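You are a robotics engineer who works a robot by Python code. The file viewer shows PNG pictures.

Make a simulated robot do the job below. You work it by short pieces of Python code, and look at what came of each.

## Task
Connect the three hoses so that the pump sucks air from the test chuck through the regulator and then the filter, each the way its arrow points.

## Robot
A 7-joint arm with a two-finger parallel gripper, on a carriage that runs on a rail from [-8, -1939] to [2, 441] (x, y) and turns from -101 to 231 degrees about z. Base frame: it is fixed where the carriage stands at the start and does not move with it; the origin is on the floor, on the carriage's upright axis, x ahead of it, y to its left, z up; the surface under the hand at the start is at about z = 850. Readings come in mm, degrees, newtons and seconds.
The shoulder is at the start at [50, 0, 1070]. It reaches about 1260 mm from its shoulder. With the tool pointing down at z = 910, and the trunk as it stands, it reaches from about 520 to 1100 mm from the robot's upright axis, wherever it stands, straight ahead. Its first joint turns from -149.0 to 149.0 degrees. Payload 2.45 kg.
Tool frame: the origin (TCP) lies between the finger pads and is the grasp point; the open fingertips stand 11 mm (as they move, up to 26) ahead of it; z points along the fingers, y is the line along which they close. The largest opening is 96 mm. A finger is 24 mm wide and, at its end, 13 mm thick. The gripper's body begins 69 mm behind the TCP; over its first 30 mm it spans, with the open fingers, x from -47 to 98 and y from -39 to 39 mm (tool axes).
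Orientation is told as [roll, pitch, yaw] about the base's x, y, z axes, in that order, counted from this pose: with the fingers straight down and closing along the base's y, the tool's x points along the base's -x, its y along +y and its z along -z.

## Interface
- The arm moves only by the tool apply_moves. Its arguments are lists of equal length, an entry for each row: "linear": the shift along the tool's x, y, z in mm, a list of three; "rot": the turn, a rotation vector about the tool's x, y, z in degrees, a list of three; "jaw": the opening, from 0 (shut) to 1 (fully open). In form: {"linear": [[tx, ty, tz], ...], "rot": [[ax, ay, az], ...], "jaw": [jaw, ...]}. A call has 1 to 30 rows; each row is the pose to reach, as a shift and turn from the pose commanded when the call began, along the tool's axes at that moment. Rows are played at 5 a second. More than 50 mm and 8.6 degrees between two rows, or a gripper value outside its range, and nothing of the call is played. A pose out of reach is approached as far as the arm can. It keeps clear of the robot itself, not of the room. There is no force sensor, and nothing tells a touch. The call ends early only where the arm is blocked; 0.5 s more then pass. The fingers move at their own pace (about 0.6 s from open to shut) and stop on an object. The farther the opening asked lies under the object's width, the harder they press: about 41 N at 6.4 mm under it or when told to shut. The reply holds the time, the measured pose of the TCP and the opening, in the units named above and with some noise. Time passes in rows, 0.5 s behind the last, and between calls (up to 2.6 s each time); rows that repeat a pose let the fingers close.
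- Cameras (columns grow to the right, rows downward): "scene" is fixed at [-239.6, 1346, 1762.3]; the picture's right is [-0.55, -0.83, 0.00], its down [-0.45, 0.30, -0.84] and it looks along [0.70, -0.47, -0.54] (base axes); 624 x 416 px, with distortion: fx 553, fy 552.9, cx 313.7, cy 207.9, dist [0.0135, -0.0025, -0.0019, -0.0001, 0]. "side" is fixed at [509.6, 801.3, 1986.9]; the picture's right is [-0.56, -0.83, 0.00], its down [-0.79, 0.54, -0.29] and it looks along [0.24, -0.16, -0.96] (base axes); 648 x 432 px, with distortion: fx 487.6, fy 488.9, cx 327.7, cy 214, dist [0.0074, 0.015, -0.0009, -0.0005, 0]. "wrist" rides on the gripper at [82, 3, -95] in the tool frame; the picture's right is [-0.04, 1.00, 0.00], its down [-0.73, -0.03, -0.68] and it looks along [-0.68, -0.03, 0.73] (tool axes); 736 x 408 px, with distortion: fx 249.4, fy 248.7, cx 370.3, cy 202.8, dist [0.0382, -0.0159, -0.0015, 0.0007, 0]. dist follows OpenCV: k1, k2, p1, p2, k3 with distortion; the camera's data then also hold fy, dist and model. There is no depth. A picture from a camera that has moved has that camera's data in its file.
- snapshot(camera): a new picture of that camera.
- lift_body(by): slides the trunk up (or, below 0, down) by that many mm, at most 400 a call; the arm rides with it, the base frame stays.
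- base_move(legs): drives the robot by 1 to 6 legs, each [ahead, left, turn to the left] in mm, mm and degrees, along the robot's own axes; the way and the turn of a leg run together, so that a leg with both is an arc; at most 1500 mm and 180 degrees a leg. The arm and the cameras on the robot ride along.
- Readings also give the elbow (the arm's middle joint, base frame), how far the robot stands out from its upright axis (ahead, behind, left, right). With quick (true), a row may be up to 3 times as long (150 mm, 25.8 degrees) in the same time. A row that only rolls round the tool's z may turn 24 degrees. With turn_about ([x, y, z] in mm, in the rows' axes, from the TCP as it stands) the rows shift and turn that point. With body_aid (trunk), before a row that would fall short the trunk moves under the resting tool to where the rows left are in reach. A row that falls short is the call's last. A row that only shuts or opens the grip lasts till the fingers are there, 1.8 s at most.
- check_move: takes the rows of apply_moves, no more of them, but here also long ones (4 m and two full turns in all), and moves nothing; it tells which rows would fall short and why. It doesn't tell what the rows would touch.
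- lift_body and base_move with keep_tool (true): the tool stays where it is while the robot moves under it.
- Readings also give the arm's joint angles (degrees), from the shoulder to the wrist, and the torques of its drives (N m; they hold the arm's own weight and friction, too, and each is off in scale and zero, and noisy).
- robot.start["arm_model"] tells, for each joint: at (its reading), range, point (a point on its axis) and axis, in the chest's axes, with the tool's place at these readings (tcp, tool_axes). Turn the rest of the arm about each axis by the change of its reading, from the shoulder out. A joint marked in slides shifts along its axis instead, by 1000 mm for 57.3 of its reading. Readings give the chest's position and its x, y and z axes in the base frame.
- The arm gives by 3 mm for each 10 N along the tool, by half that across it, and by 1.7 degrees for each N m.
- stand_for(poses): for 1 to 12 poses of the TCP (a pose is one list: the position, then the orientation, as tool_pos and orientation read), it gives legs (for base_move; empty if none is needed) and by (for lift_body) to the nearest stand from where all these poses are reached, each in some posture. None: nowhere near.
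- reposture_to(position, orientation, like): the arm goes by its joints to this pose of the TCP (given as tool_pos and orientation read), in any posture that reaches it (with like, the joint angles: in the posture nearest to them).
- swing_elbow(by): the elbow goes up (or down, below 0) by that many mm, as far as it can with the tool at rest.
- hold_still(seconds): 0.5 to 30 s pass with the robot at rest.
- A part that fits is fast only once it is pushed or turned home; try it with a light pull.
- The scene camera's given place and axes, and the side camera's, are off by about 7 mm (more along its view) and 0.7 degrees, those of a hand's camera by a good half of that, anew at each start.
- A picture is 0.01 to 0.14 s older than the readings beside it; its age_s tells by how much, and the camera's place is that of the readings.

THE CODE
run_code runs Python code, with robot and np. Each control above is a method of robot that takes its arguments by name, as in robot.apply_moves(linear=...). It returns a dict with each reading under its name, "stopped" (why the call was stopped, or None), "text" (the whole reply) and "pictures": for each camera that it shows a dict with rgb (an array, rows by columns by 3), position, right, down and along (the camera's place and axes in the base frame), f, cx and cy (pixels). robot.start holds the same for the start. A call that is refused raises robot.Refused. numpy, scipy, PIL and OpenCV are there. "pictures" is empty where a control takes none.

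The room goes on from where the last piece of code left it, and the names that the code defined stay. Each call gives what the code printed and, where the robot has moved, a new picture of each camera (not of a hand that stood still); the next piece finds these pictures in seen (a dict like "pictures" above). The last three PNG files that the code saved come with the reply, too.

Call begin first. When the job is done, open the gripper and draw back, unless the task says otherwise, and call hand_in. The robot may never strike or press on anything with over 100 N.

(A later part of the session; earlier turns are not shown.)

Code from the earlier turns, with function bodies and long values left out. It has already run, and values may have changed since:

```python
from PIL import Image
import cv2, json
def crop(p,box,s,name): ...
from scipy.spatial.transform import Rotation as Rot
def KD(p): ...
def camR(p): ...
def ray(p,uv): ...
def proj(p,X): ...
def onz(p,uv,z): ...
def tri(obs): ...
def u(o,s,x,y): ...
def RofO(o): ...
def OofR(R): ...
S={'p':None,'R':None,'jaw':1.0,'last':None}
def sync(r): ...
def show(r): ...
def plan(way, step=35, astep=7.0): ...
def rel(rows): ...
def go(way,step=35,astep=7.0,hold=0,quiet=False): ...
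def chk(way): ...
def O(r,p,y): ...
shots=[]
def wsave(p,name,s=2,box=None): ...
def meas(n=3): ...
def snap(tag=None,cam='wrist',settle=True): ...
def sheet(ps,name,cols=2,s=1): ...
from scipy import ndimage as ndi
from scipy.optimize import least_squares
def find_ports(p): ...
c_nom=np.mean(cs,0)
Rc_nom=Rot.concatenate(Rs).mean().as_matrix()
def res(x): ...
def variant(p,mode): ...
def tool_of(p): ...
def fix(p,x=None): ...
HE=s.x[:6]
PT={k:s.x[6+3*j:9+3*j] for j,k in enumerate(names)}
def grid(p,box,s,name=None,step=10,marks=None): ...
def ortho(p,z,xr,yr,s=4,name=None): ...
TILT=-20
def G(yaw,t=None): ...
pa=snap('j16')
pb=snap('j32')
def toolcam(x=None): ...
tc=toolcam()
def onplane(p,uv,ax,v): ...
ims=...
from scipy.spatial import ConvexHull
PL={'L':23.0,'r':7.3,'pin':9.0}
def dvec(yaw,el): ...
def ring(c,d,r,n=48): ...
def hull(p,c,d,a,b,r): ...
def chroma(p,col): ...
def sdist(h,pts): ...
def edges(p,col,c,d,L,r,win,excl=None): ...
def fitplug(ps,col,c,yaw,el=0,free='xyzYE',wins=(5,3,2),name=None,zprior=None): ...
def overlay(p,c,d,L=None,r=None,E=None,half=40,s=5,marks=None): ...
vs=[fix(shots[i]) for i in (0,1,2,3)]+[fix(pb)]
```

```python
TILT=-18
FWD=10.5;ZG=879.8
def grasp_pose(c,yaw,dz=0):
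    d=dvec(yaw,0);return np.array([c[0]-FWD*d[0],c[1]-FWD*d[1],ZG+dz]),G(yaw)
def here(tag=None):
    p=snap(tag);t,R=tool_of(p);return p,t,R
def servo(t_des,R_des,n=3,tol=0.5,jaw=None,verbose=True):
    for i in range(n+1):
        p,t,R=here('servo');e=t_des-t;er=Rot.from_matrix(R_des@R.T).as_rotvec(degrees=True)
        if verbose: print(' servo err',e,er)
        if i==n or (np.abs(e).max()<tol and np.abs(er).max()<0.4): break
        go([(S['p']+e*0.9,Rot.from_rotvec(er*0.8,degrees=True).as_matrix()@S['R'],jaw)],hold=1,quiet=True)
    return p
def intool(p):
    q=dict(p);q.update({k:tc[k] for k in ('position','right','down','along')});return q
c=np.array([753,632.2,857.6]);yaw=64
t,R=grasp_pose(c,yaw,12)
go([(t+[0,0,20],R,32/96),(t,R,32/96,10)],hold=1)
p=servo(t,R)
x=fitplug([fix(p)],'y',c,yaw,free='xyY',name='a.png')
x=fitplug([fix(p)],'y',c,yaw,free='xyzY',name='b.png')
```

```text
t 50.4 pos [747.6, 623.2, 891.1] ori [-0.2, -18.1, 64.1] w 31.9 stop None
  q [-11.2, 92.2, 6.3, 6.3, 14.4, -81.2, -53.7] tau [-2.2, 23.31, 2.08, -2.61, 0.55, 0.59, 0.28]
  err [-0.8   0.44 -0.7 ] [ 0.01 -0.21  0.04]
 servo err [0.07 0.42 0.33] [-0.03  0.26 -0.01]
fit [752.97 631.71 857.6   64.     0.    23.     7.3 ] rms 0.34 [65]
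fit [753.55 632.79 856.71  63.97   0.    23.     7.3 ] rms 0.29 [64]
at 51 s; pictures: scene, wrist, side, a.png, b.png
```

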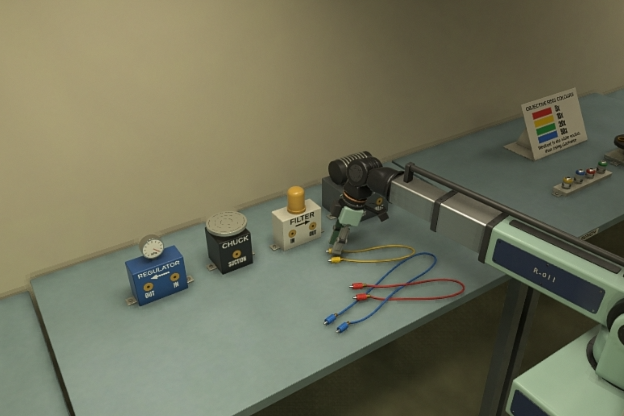

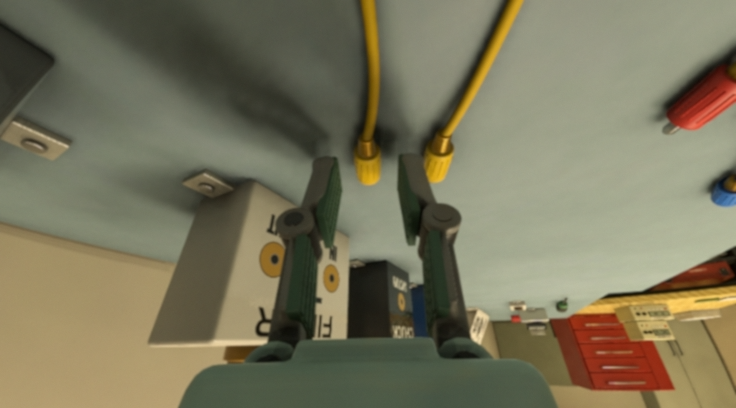

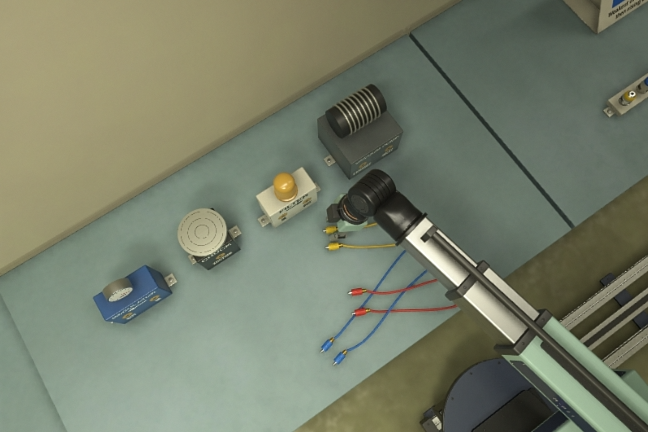

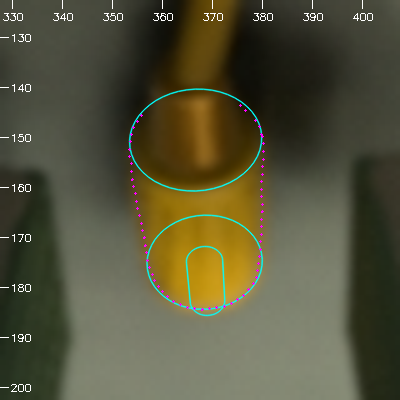

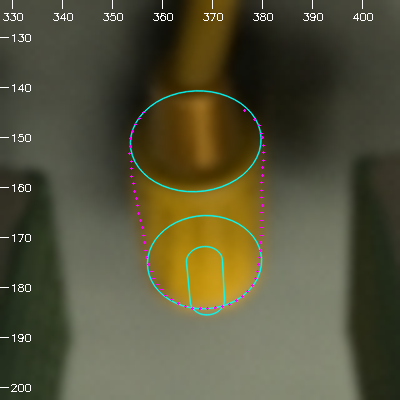

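```python
t,R=grasp_pose(c,yaw,0)
go([(S['p']+[0,0,-12],None,None,6)],hold=1)
p=servo(t,R)
x0_=fitplug([fix(p)],'y',c,yaw,free='xyY',name='a.png')
go([(None,None,22/96),(None,None,16/96),(None,None,0)],hold=4)
p,tt,RR=here('closed');print(tt)
x=fitplug([fix(p)],'y',c,yaw,free='xyY',name='b.png')
```

```text
t 51.8 pos [748.5, 623.8, 879.2] ori [-0.2, -18.1, 64.1] w 31.9 stop None
  q [-11.2, 91.3, 6.3, 6.3, 14.5, -80.2, -54.0] tau [-2.99, 22.3, 1.78, -2.0, 0.54, 0.55, 0.37]
  err [ 0.1   1.04 -0.6 ] [ 0.01 -0.21  0.04]
 servo err [-0.77 -0.85  0.76] [-0.03  0.28 -0.03]
 servo err [ 1.24  0.83 -0.03] [ 0.02 -0.19 -0.02]
 servo err [ 0.01  1.06 -0.41] [ 0.03 -0.21 -0.05]
 servo err [-0.74 -0.96  1.52] [ 0.09 -0.18  0.02]
fit [751.84 629.67 857.6   63.92   0.    23.     7.3 ] rms 0.5 [65]
t 57.6 pos [748.5, 623.8, 877.8] ori [0.2, -17.7, 63.9] w 14.8 stop None
  q [-11.3, 91.3, 6.3, 6.3, 14.4, -80.7, -53.8] tau [-2.34, 23.02, 2.02, -2.25, 0.61, 0.54, 0.46]
  err [-0.33  0.1  -2.28] [-0.2   0.4   0.04]
[749.13 623.77 878.18]
fit [751.33 629.75 857.6   64.89   0.    23.     7.3 ] rms 0.34 [56]
at 58 s; pictures: scene, wrist, side, a.png, b.png
```

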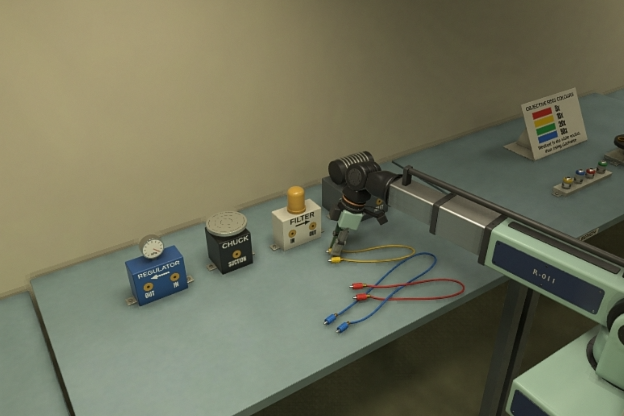

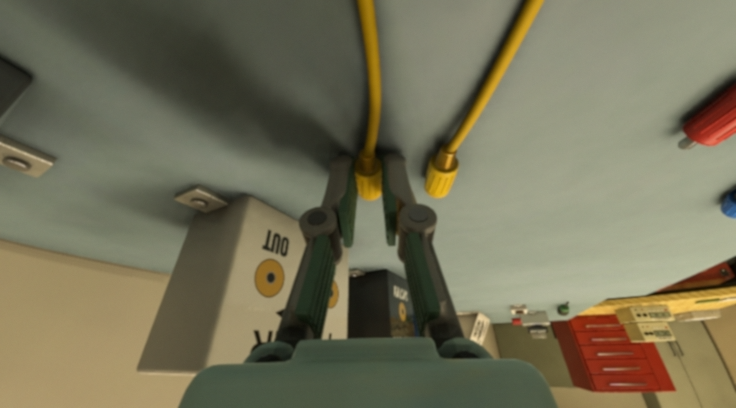

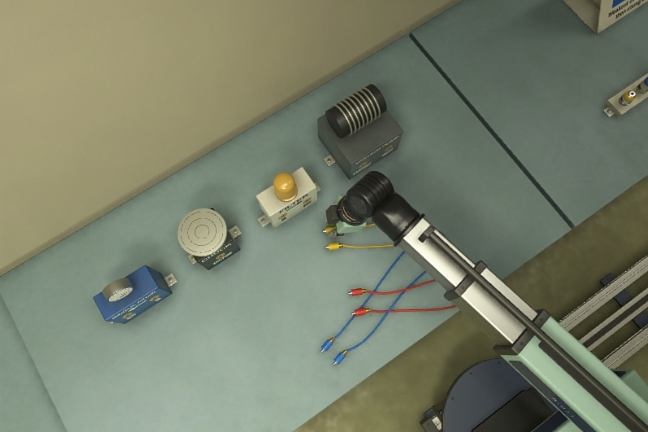

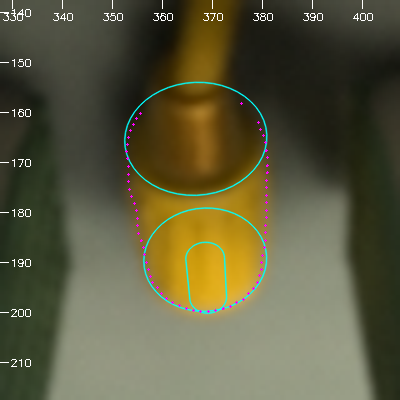

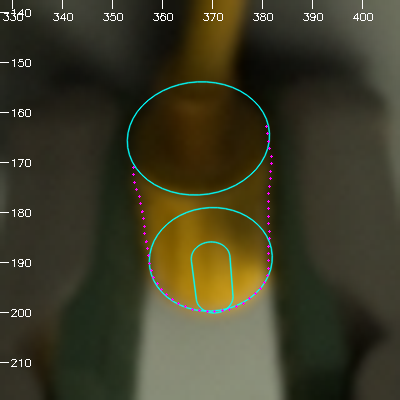

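```python
def hand(p):
    # camera in a level frame fixed to the tool (origin TCP, x along the held plug)
    q=dict(p);Rg=G(0);q['position']=Rg@tc['position']
    for k in ('right','down','along'): q[k]=Rg@tc[k]
    return q
h0=fitplug([hand(p)],'y',(10.5,0,-22),0,free='xyY')
h0b=fitplug([hand(p)],'y',(10.5,0,-22),0,free='xyzY')
P1=PT['chuck']
go([(S['p']+[0,0,20],None,0,10),(S['p']+[-5,10,55],None,0,20),((750,780,930),G(25),0,25),((775,P1[1],P1[2]+22),G(0),0,25)],hold=2)
p,tt,RR=here('pre')
h1=fitplug([hand(p)],'y',(10.5,0,-22),0,free='xyY',name='a.png')
print(find_ports(p))
grid(p,(300,130,440,260),7,'b.png',marks=proj(fix(p),P1));
```

```text
fit [  8.97   0.55 -22.     0.49   0.    23.     7.3 ] rms 0.21 [56]
fit [ 10.36   0.52 -22.81   0.38   0.    23.     7.3 ] rms 0.19 [55]
t 61.7 pos [773.9, 875.3, 919.0] ori [-0.2, -17.8, 0.2] w 14.8 stop None
  q [-34.2, 94.0, 9.6, 9.6, -10.1, -79.3, 34.6] tau [-3.33, 26.9, 4.16, -1.23, -0.16, 0.62, 0.42]
  err [-1.1  -3.   -1.72] [-0.19  0.2   0.14]
fit [  9.74   0.82 -22.     1.6    0.    23.     7.3 ] rms 0.44 [42]
[(np.float64(702.0849462825836), np.float64(209.7958138937637), np.float64(701.6621823617339), np.float64(210.3019431988042), 20.226638793945312, 39.503074645996094), (np.float64(607.5820149547422), np.float64(212.75545848091303), np.float64(607.3467406380028), np.float64(213.38418862690708), 22.58485221862793, 38.23091506958008), (np.float64(372.463657692397), np.float64(219.19554461195384), np.float64(371.4568599717115), np.float64(219.93069306930693), 28.755565643310547, 29.750110626220703), (np.float64(146.06257106656702), np.float64(225.5498521815406), np.float64(146.44492131616596), np.float64(225.88841201716738), 22.476058959960938, 37.18263244628906), (np.float64(58.29595259271959), np.float64(227.71126994502725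), np.float64(58.61732283464567), np.float64(228.25984251968504), 19.795780181884766, 38.225345611572266)]
at 62 s; pictures: scene, wrist, side, a.png, b.png
```

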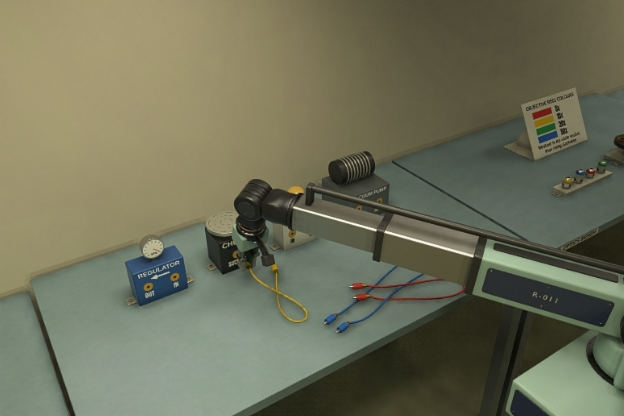

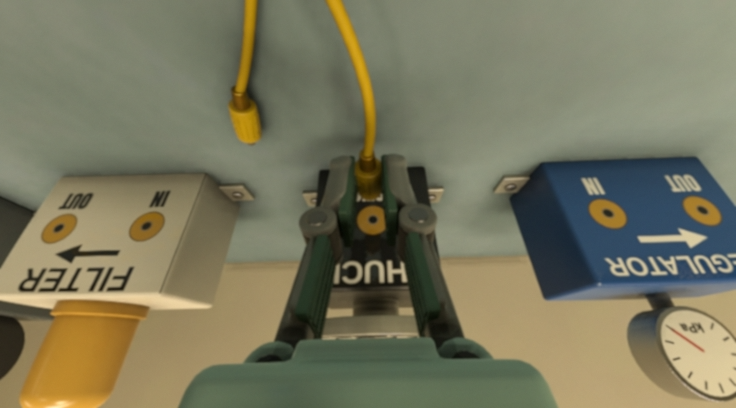

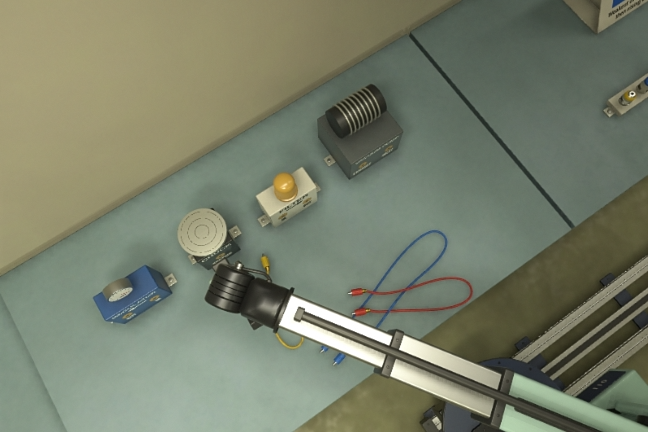

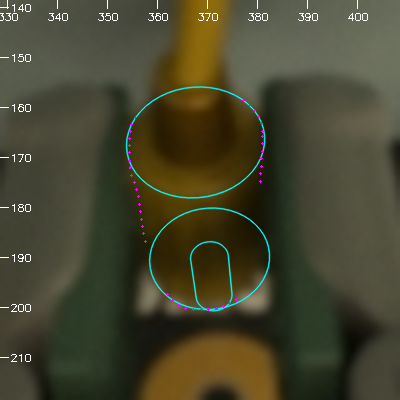

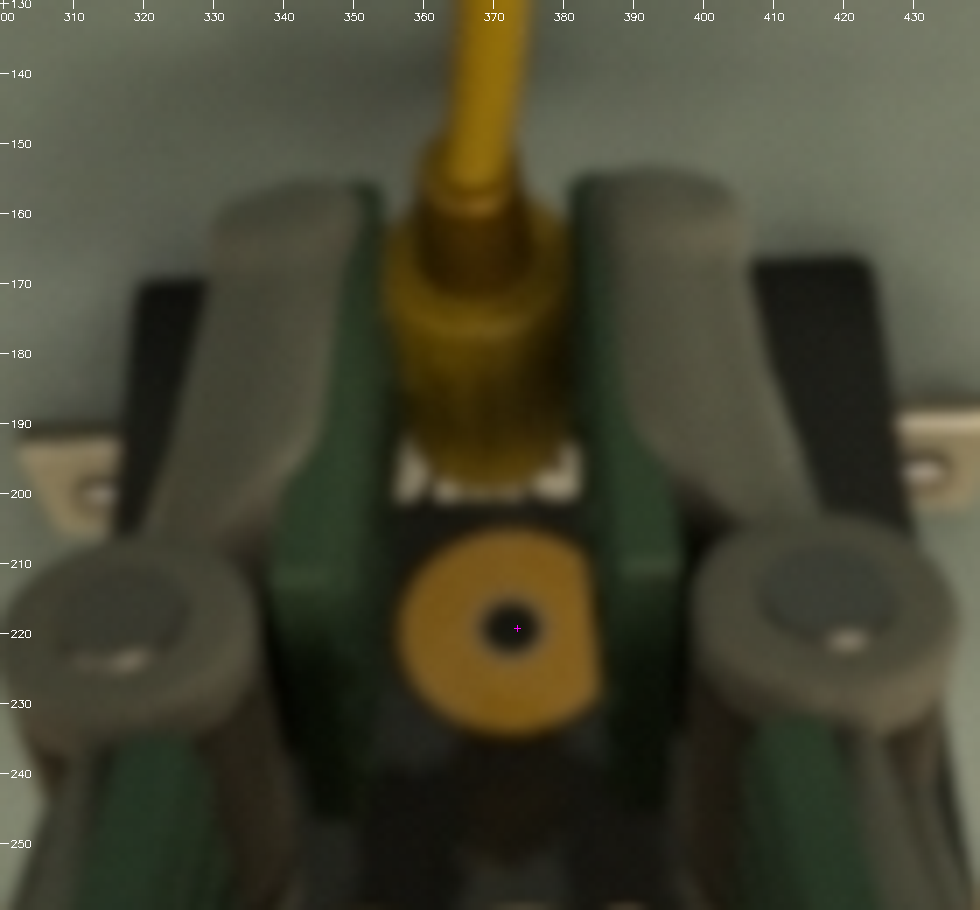

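```python
def locate(p,verbose=True):
    # refine tool pose with the ports in view
    t0,R0_=tool_of(p);q=fix(p);ob=[]
    for o in find_ports(p):
        oo,d=ray(q,o[:2]);ds={k:np.linalg.norm(np.cross(v-oo,d)) for k,v in PT.items()};k=min(ds,key=ds.get)
        if ds[k]<5 and np.hypot(o[0]-o[2],o[1]-o[3])<2.5: ob.append((k,np.array(o[:2])))
    def f(x):
        q=dict(p);q['T']=(t0+x[:3],Rot.from_rotvec(x[3:],degrees=True).as_matrix()@R0_);q=fix(q)
        out=[]
        for k,uv in ob:
            w=0.25+0.002*abs(PT[k][1]-t0[1]);out+=list((proj(q,PT[k])[0]-uv)/w)
        return np.r_[out,x[:3]/0.9,x[3:]/0.1]
    s=least_squares(f,np.zeros(6));x=s.x
    if verbose: print('  loc',[k for k,_ in ob],x,'res',np.round(s.fun[:-6],1))
    return t0+x[:3],Rot.from_rotvec(x[3:],degrees=True).as_matrix()@R0_
def tipw(t,R,ch): return t+R@G(0).T@(np.array(ch)+[PL['L']/2+PL['pin'],0,0])
def align(port,ch,gap,n=3,tol=0.45):
    for i in range(n+1):
        p=snap('al');t,R=locate(p);e=PT[port]-[gap,0,0]-tipw(t,R,ch)
        print(' tip err',e,'cmd-est',S['p']-t)
        if i==n or (np.abs(e[1:]).max()<tol and abs(e[0])<1.5): break
        go([(S['p']+e,None,None,8)],hold=1,quiet=True)
    return p
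ch=(9.6,0.5,-22.35)
p=align('chuck',ch,12)
grid(p,(300,130,440,260),7,'b.png',marks=proj(hand(p),np.array(ch)+[20.5+12,0,0]));
```

```text
loc ['regOUT', 'regIN', 'chuck', 'filIN', 'filOUT'] [-0.02  0.72  0.    0.01  0.   -0.01] res [ 0.5 -0.5 -0.8  0.2  0.4  0.4 -0.  -0.6 -0.2 -0.1]
 tip err [18.    0.91  1.33] cmd-est [0.77 1.47 0.92]
  loc ['regIN', 'chuck', 'filIN', 'filOUT'] [-0.39  0.49 -0.06  0.    0.   -0.07] res [-0.3 -0.1  0.4  0.2  0.1 -0.6 -0.5  0.1]
 tip err [0.31 0.07 0.27] cmd-est [1.06 1.53 1.16]
at 64 s; pictures: scene, wrist, side, b.png
```

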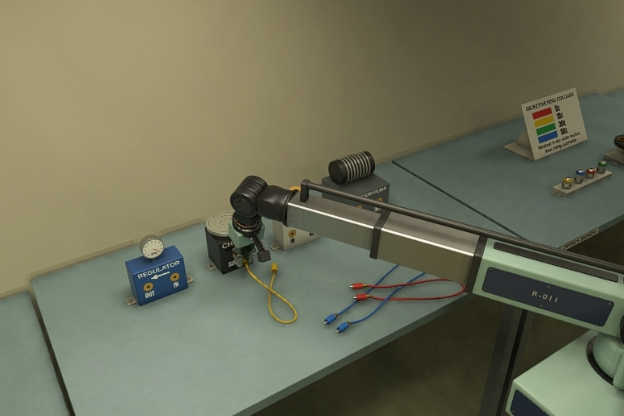

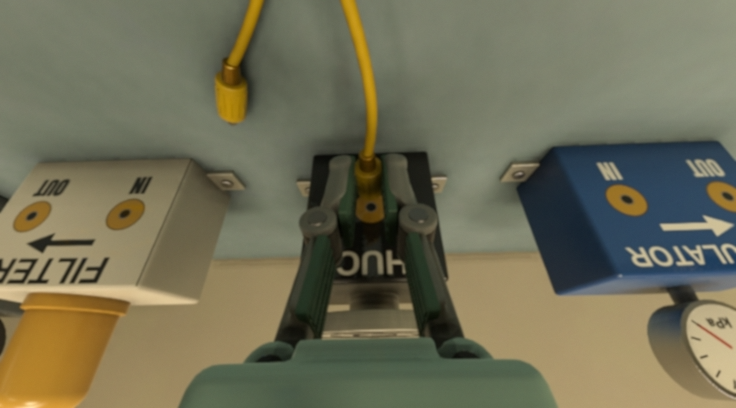

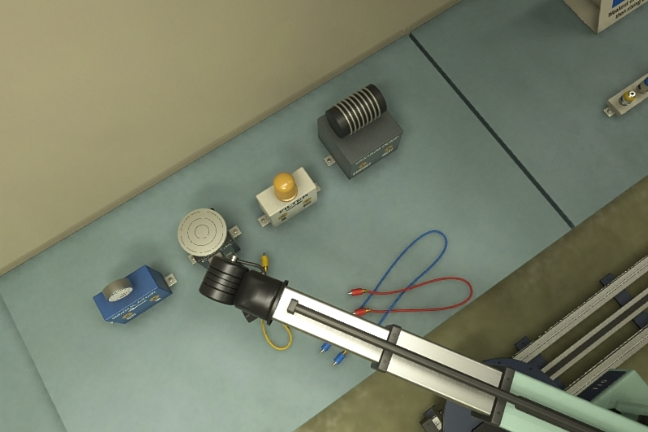

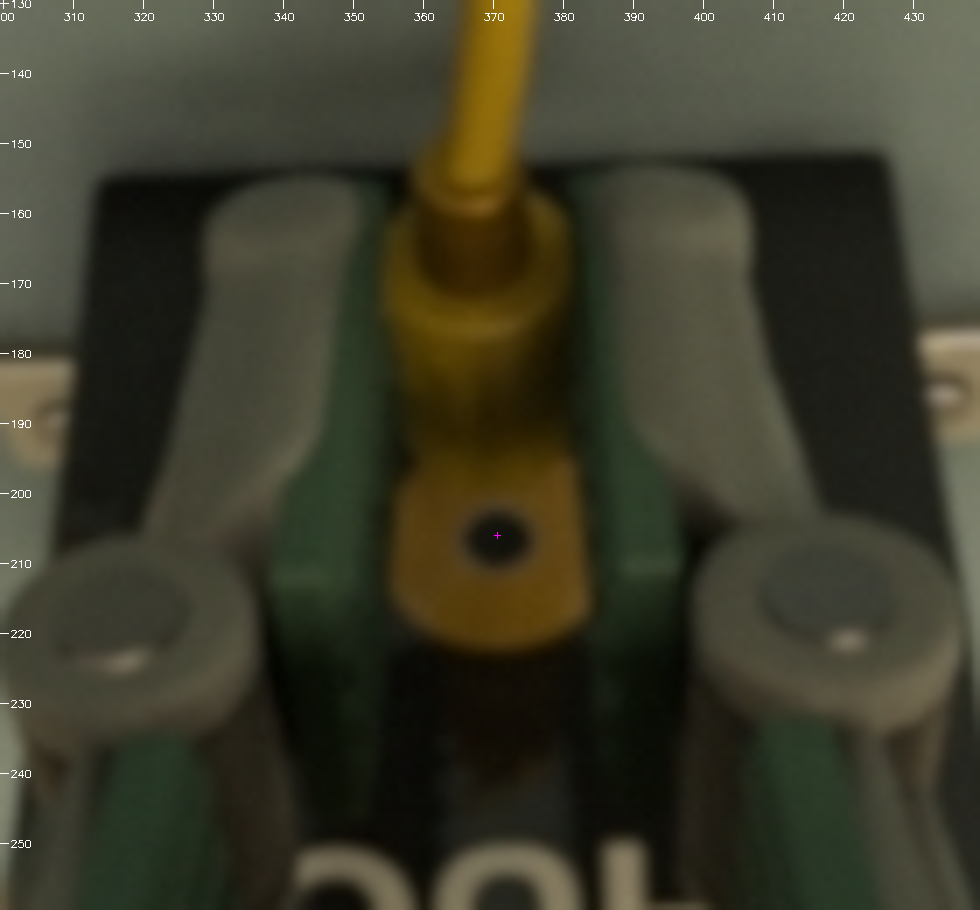

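```python
def step(port,ch,dx,dy=0,dz=0,st=3):
    go([(S['p']+[dx,dy,dz],None,None,st)],hold=1,quiet=True)
    p=snap('in');t,R=locate(p,False);e=tipw(t,R,ch)-PT[port]
    print('tip-port',e,'cmd-est',S['p']-t,'rot',Rot.from_matrix(R@S['R'].T).as_rotvec(degrees=True),'tau',S['last']['joint torques'],'w',S['last']['gripper_width'])
    return p
ps=[step('chuck',ch,9,0,0.2)]
for i in range(3): ps.append(step('chuck',ch,3))
Image.fromarray(np.hstack([grid(q,(335,135,405,230),5) for q in ps])).save('a.png')
```

```text
tip-port [-1.9   0.53 -0.47] cmd-est [-0.35  0.91  1.57] rot [-0.07  0.16  0.12] tau [-2.95, 28.12, 4.77, -1.41, -0.05, 0.61, 0.33] w 14.8
tip-port [-0.27 -0.24  0.35] cmd-est [1.04 1.69 0.77] rot [-0.06  0.12  0.12] tau [-1.99, 27.06, 6.42, 0.36, -0.17, 0.85, 0.45] w 14.8
tip-port [ 1.5  -0.23  0.26] cmd-est [2.23 1.7  0.8 ] rot [-0.02  0.23  0.14] tau [0.56, 28.14, 9.3, 2.4, -0.71, 1.13, 0.46] w 14.8
tip-port [ 2.73 -0.16  0.32] cmd-est [3.94 1.55 0.65] rot [-0.13  0.4   0.05] tau [-0.71, 27.57, 12.76, 4.96, -0.7, 1.78, 0.32] w 14.8
at 70 s; pictures: scene, wrist, side, a.png
```

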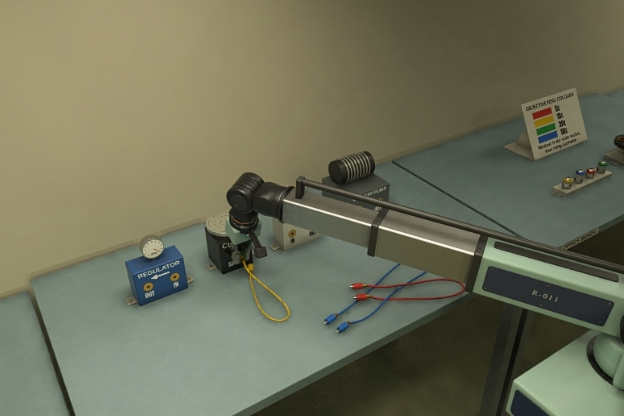

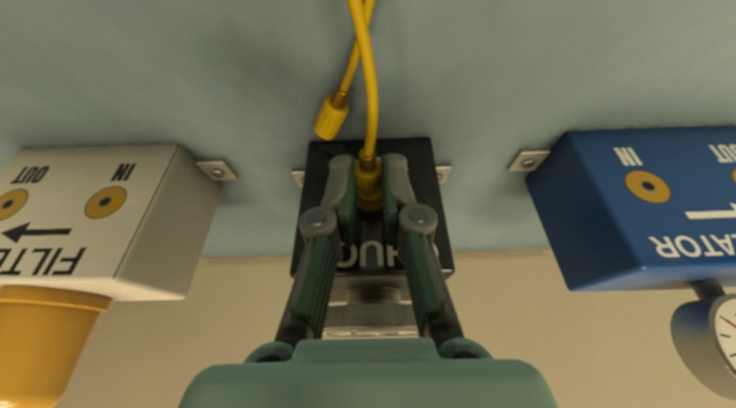

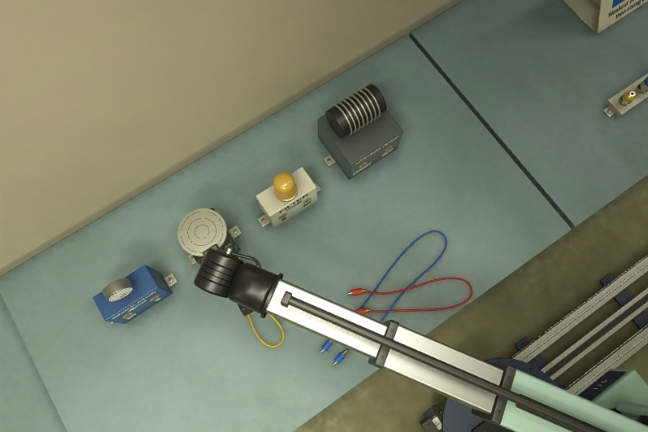

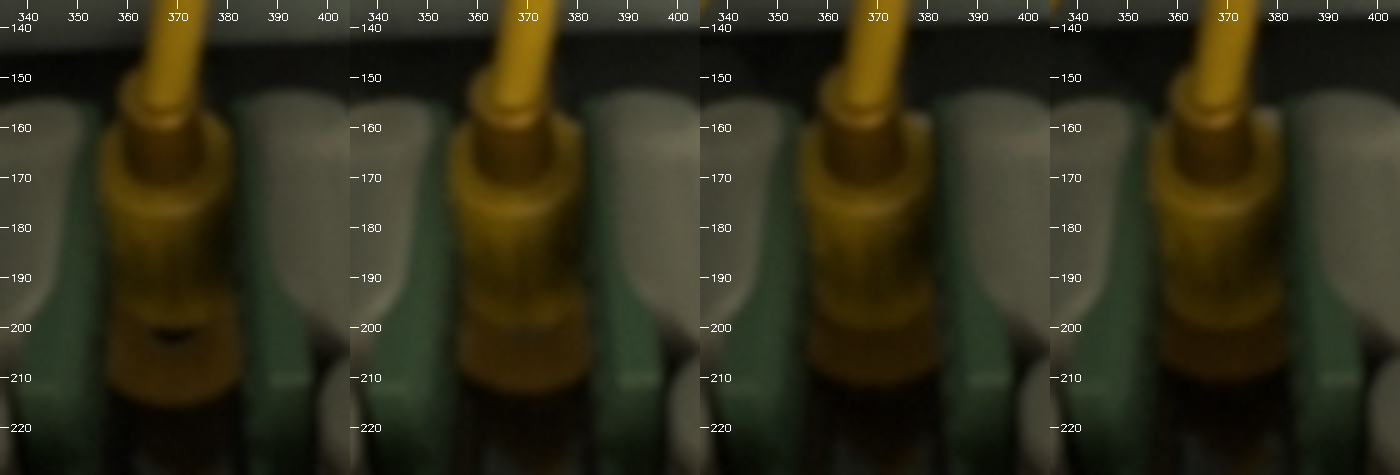

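```python
ps=[]
for i in range(3): ps.append(step('chuck',ch,3))
Image.fromarray(np.hstack([grid(q,(335,135,405,230),5) for q in ps])).save('a.png')
```

```text
tip-port [ 4.33 -0.3   0.27] cmd-est [5.28 1.64 0.64] rot [-0.12  0.53 -0.03] tau [1.77, 29.61, 18.66, 9.38, -1.5, 2.59, 0.44] w 14.8
tip-port [ 8.24 -0.05  0.24] cmd-est [4.42 1.37 0.72] rot [-0.14  0.41 -0.06] tau [-0.17, 29.43, 15.26, 6.58, -1.08, 2.2, 0.31] w 14.8
tip-port [ 8.33 -0.03  0.24] cmd-est [7.17 1.26 0.51] rot [-0.22  0.82 -0.17] tau [2.65, 32.19, 22.49, 12.1, -1.91, 3.27, 0.29] w 14.8
at 75 s; pictures: scene, wrist, side, a.png
```

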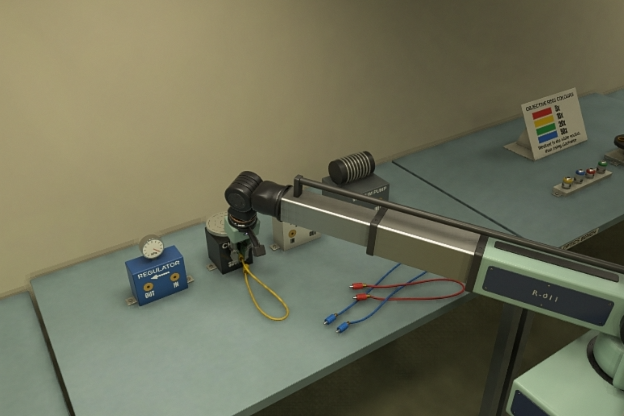

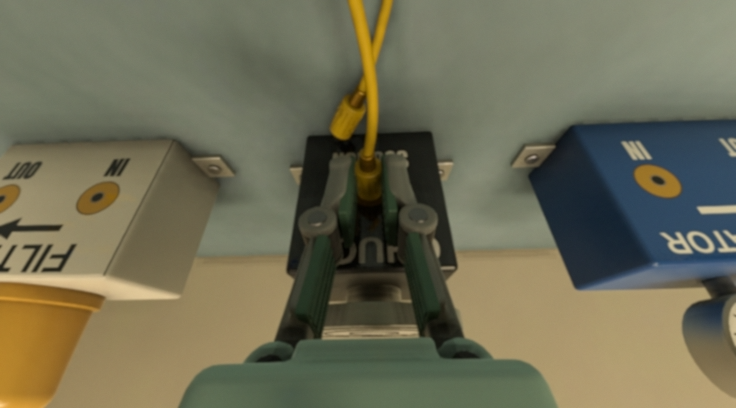

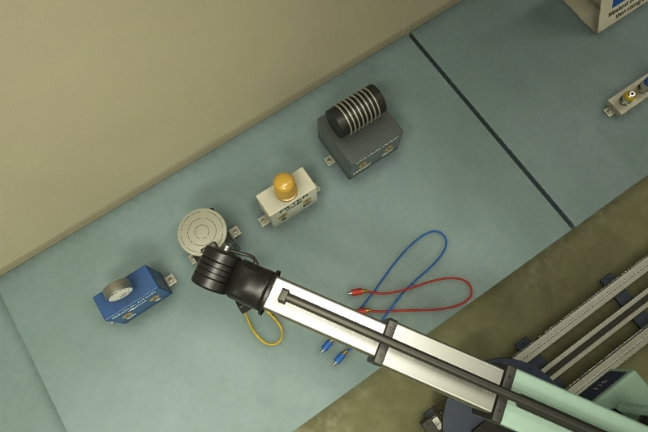

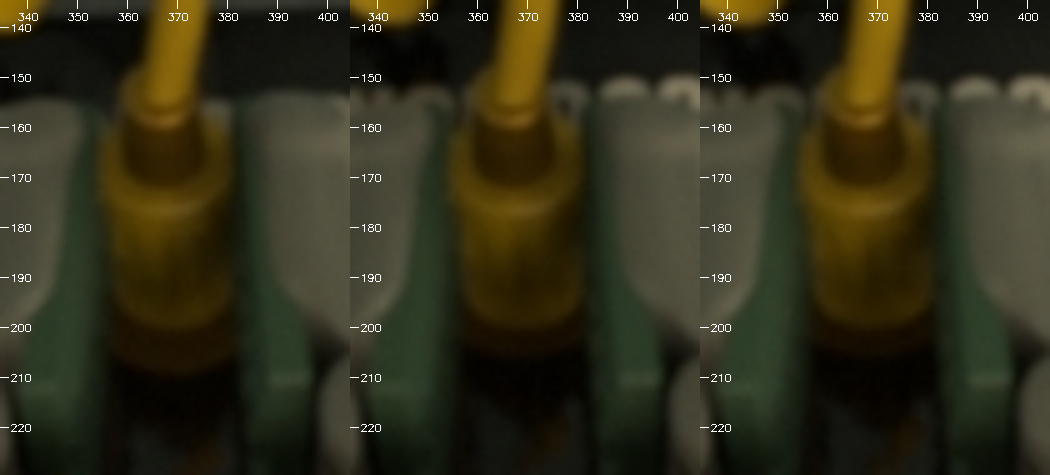

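```python
step('chuck',ch,2)
step('chuck',ch,-8)
step('chuck',ch,-2.5)
p=step('chuck',ch,-1)
```

```text
tip-port [ 8.38 -0.07  0.18] cmd-est [9.06 1.33 0.51] rot [-0.19  0.96 -0.15] tau [5.26, 32.49, 24.1, 13.61, -2.64, 3.77, 0.45] w 14.8
tip-port [ 8.36 -0.23  0.32] cmd-est [1.44 1.58 0.83] rot [-0.07  0.07 -0.05] tau [-2.86, 29.63, 7.97, 1.09, -0.07, 1.05, 0.34] w 14.8
tip-port [ 8.39 -0.09  0.29] cmd-est [-0.99  1.39  1.  ] rot [-0.1  -0.21 -0.13] tau [-6.26, 27.92, 3.09, -1.66, 0.96, 0.48, 0.33] w 14.8
tip-port [ 8.36 -0.37  0.33] cmd-est [-1.9   1.77  1.04] rot [-0.03 -0.37  0.02] tau [-6.53, 27.73, 1.36, -3.65, 1.04, 0.14, 0.35] w 14.8
at 79 s; pictures: scene, wrist, side
```

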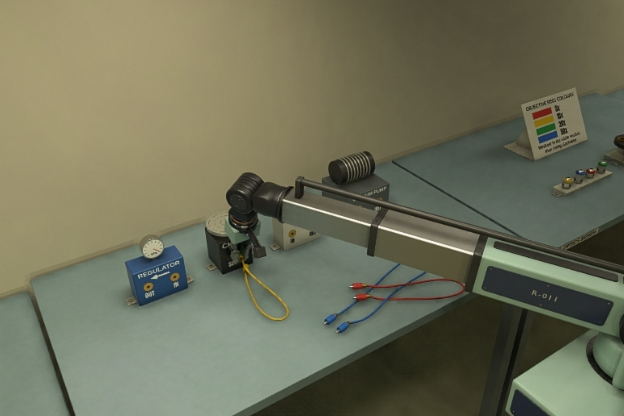

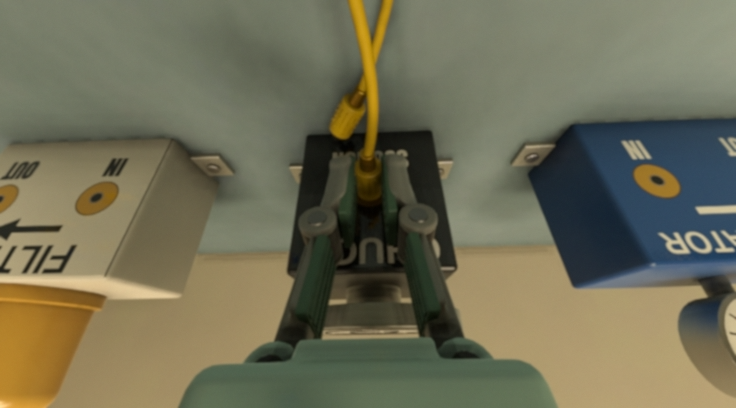

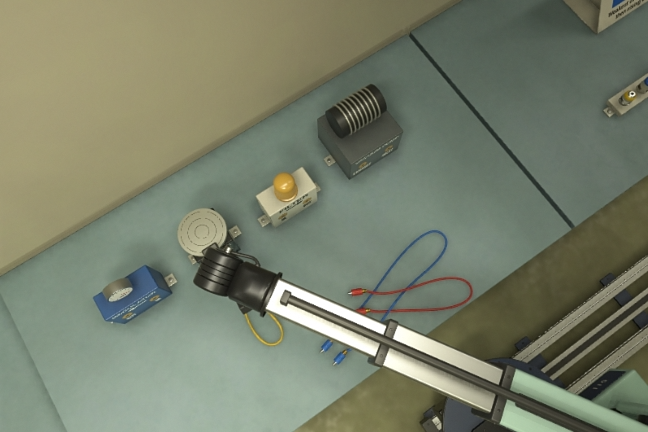

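```python
def release():
    go([(None,None,30/96)],hold=4,quiet=True)
    go([(S['p']+[-8,0,25],None,None,10),(S['p']+[-40,0,70],None,None,20)],hold=1,quiet=True)
step('chuck',ch,3)
release()
go([((770,900,990),G(-15,-5),60/96)],hold=2)
p=snap('v');wsave(p,'a.png')
```

```text
tip-port [ 8.34 -0.18  0.29] cmd-est [0.99 1.51 0.91] rot [-0.1  -0.03 -0.08] tau [-3.5, 28.69, 7.34, 1.6, 0.23, 0.93, 0.45] w 14.8
t 84.8 pos [770.8, 900.0, 989.1] ori [0.0, -4.8, -15.0] w 59.7 stop None
  q [-34.1, 99.1, 11.4, 11.4, -3.8, -95.8, 48.7] tau [-1.49, 28.64, 8.4, 0.58, 0.2, 0.31, 0.38]
  err [ 0.8  0.  -0.9] [0.05 0.19 0.  ]
at 85 s; pictures: scene, wrist, side, a.png
```

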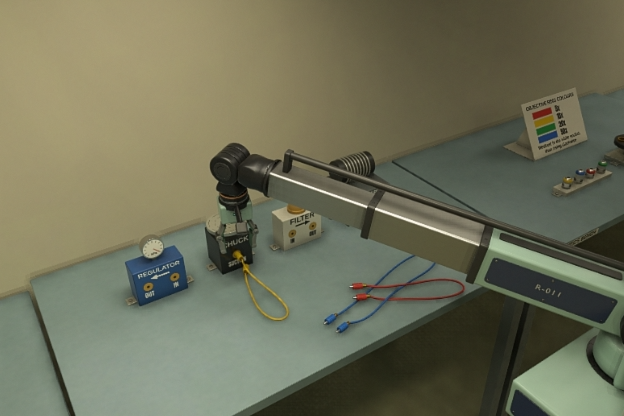

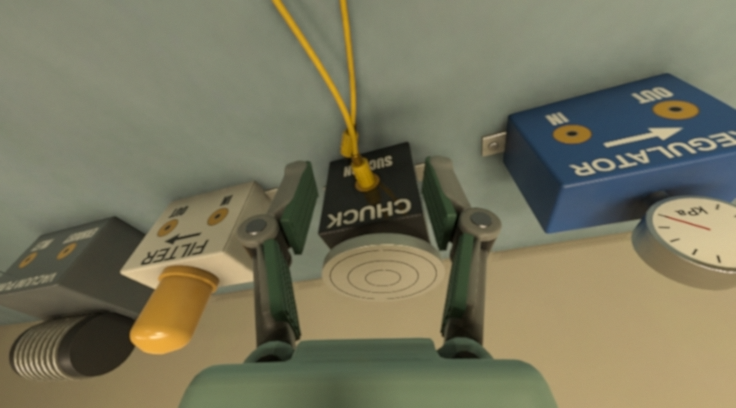

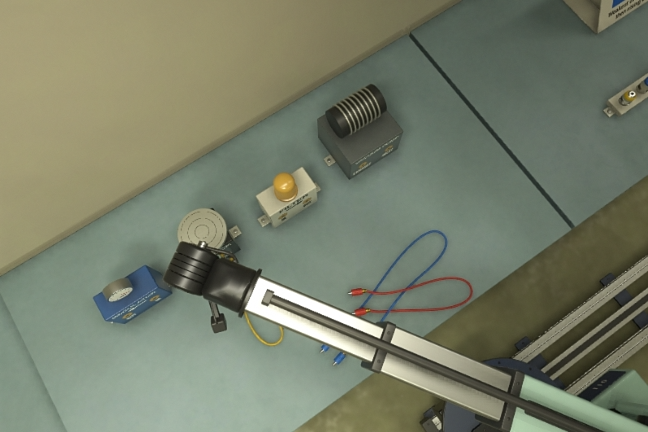

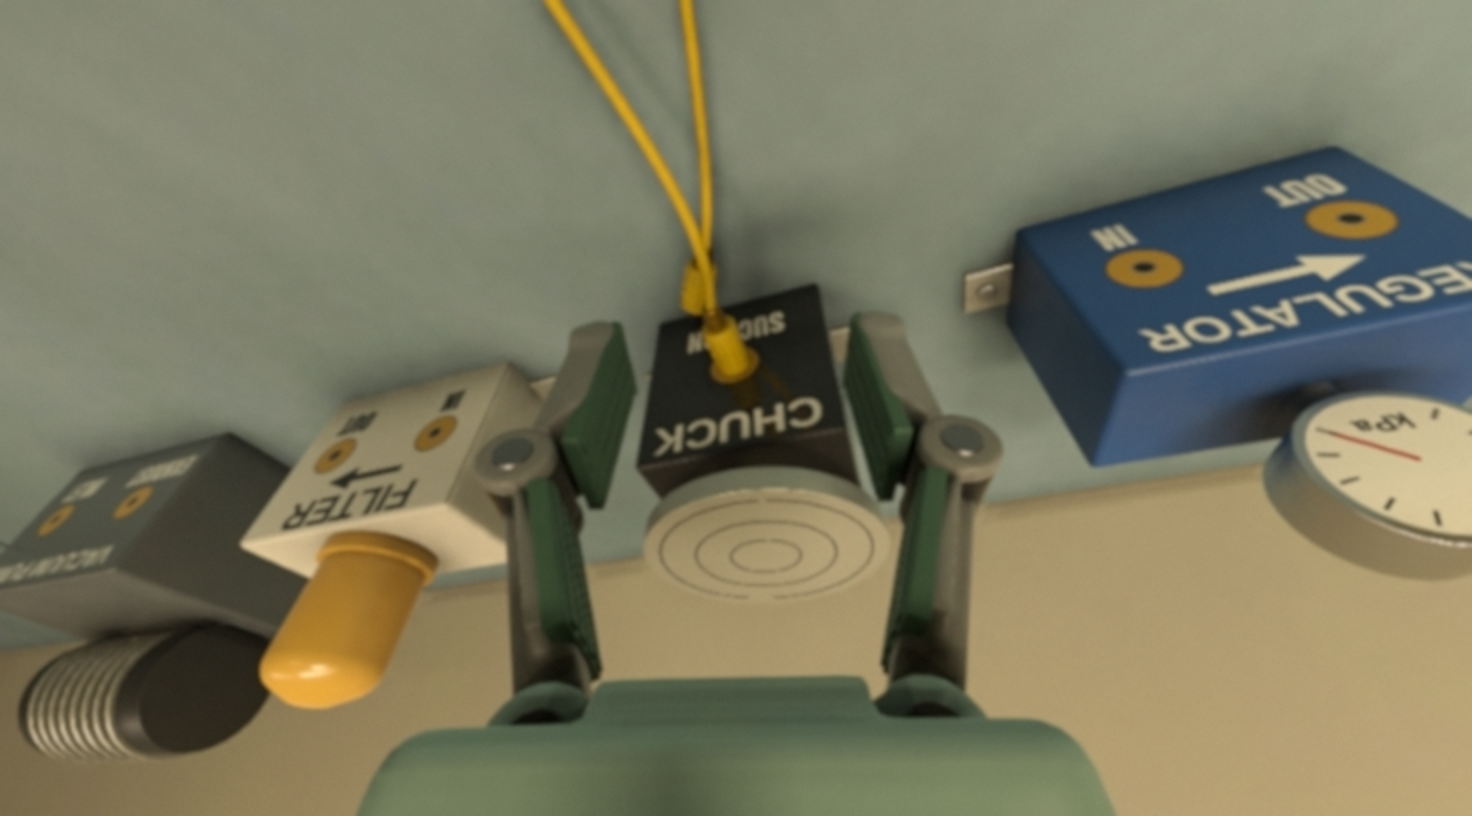

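```python
go([((700,900,980),G(0,10),60/96)],hold=1,quiet=True);p1=snap('v')
go([((740,950,960),G(-35,0),60/96)],hold=1,quiet=True);p2=snap('v')
Image.fromarray(np.hstack([ortho(fix(q),853,(560,850),(780,980),3.2) for q in (p1,p2)])).save('a.png')
```

```text
at 90 s; pictures: scene, wrist, side, a.png
```

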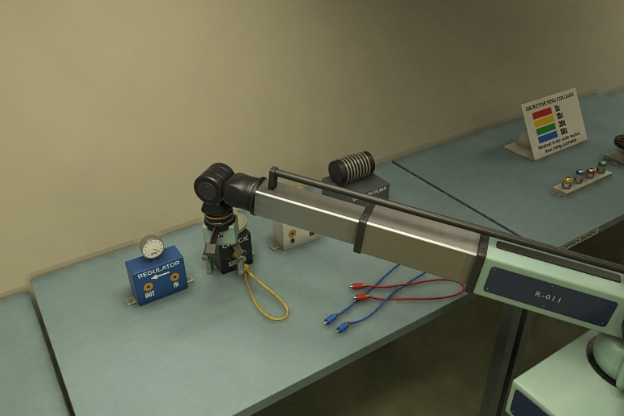

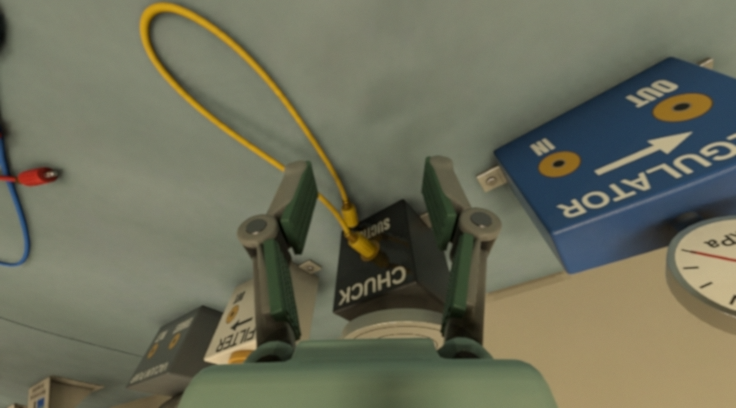

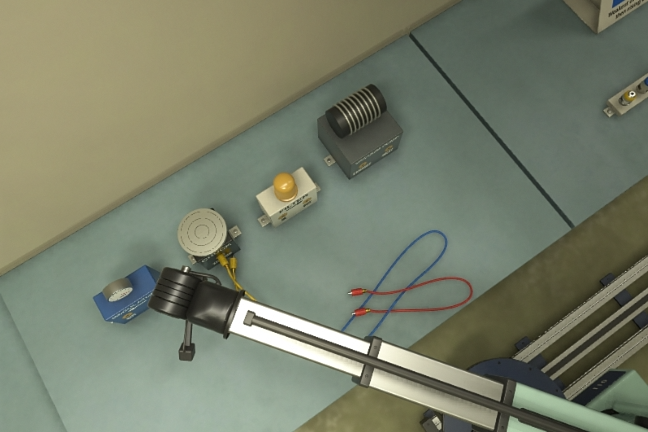

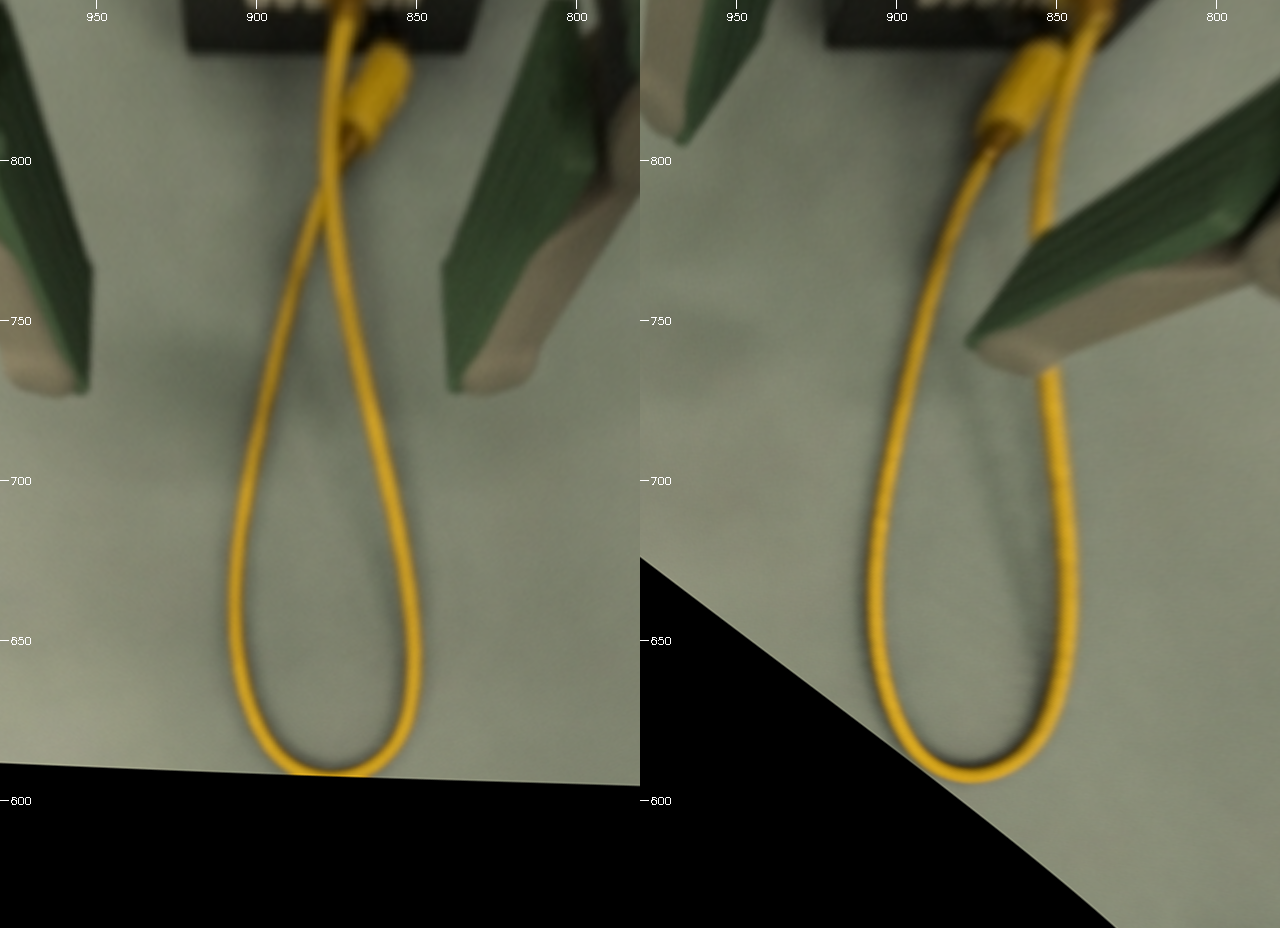

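```python
go([((720,898,930),G(-13,0),18/96),((720,898,895),None,None,12)],hold=1)
p=snap('h');t,R=locate(p);print(t)
q=dict(p);q['T']=(t,R);ortho(fix(q),853,(660,780),(850,950),6,'a.png');
```

```text
t 91.5 pos [719.7, 897.3, 894.4] ori [-0.1, -0.1, -13.1] w 18.3 stop None
  q [-35.0, 92.8, 10.2, 10.2, -0.1, -92.8, 48.1] tau [-1.31, 27.5, 3.55, -1.5, 0.18, 0.37, 0.45]
  err [-0.3 -0.7 -0.6] [-0.12 -0.07 -0.1 ]
  loc ['regIN', 'filIN', 'filOUT', 'exh'] [ 0.19 -0.13 -0.61  0.03  0.01 -0.01] res [-0.1  0.1  0.2 -0.4 -0.1  0.   0.   0. ]
[720.43 897.62 893.86]
at 92 s; pictures: scene, wrist, side, a.png
```

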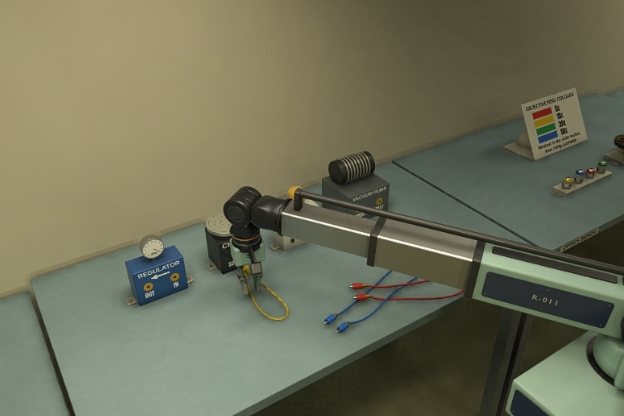

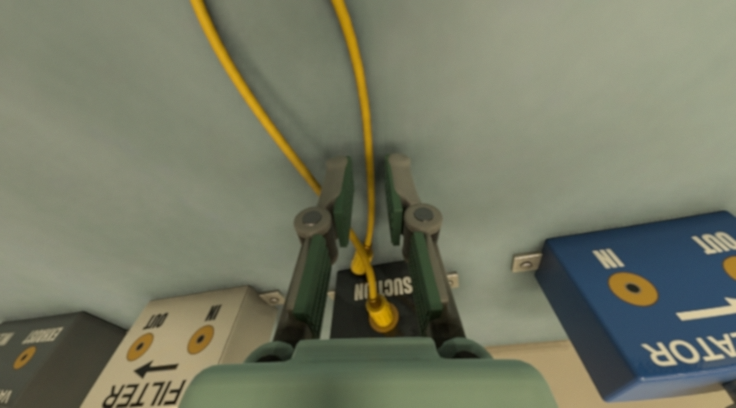

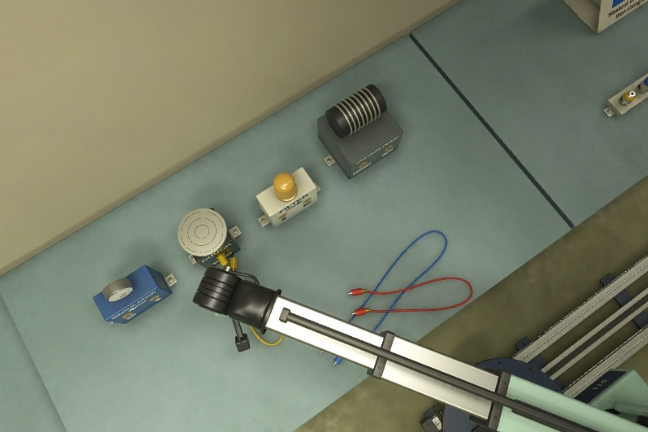

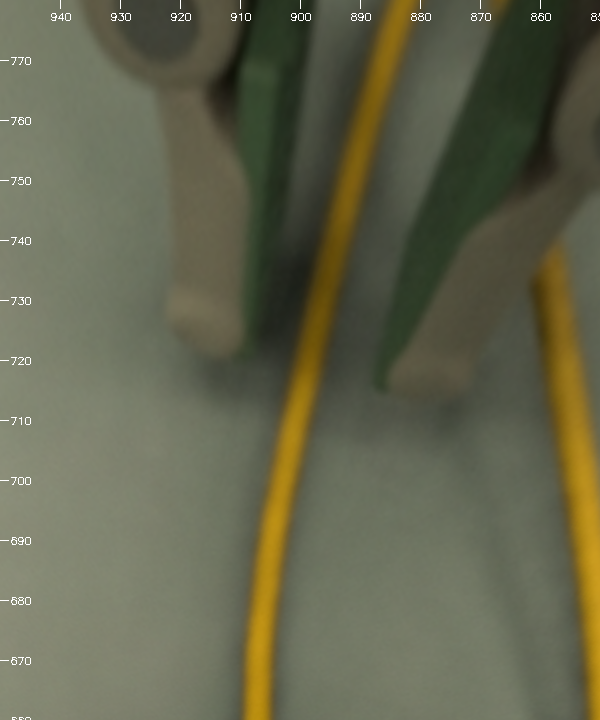

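```python
go([((720,898.5,878.2),None,None,6)],hold=1)
p=snap('h');t,R=locate(p);print(t)
go([(None,None,8/96)],hold=1,quiet=True)
go([(None,None,1.5/96)],hold=3)
go([((695,904,882),None,None,8)],hold=1)
p=snap('h');wsave(p,'a.png',1)
```

```text
t 93.2 pos [719.7, 897.2, 877.3] ori [-0.1, -0.1, -13.1] w 18.3 stop None
  q [-35.0, 91.6, 10.2, 10.2, -0.1, -91.6, 48.1] tau [-2.78, 27.61, 2.65, -1.85, 0.24, 0.31, 0.43]
  err [-0.3 -1.3 -0.9] [-0.12 -0.07 -0.1 ]
  loc ['regIN', 'filIN', 'filOUT', 'exh'] [ 0.6  -0.21 -0.62  0.04  0.02 -0.01] res [-0.2  0.2  0.3 -0.4 -0.1  0.1  0.1  0. ]
[720.43 897.65 876.74]
t 95.8 pos [719.6, 897.3, 877.8] ori [0.0, -0.1, -13.1] w 3.4 stop None
  q [-35.0, 91.7, 10.2, 10.2, -0.1, -91.6, 48.1] tau [-2.01, 26.64, 2.38, -2.7, 0.02, 0.06, 0.45]
  err [-0.4 -1.2 -0.4] [-0.02 -0.1  -0.1 ]
t 97.4 pos [694.2, 901.3, 879.9] ori [-0.1, -0.1, -13.1] w 3.4 stop None
  q [-36.4, 91.9, 9.7, 9.7, -0.1, -91.9, 49.5] tau [-2.42, 28.18, 3.17, -1.35, 0.19, 0.21, 0.41]
  err [-0.8 -2.7 -2.1] [-0.12 -0.07 -0.1 ]
at 98 s; pictures: scene, wrist, side, a.png
```

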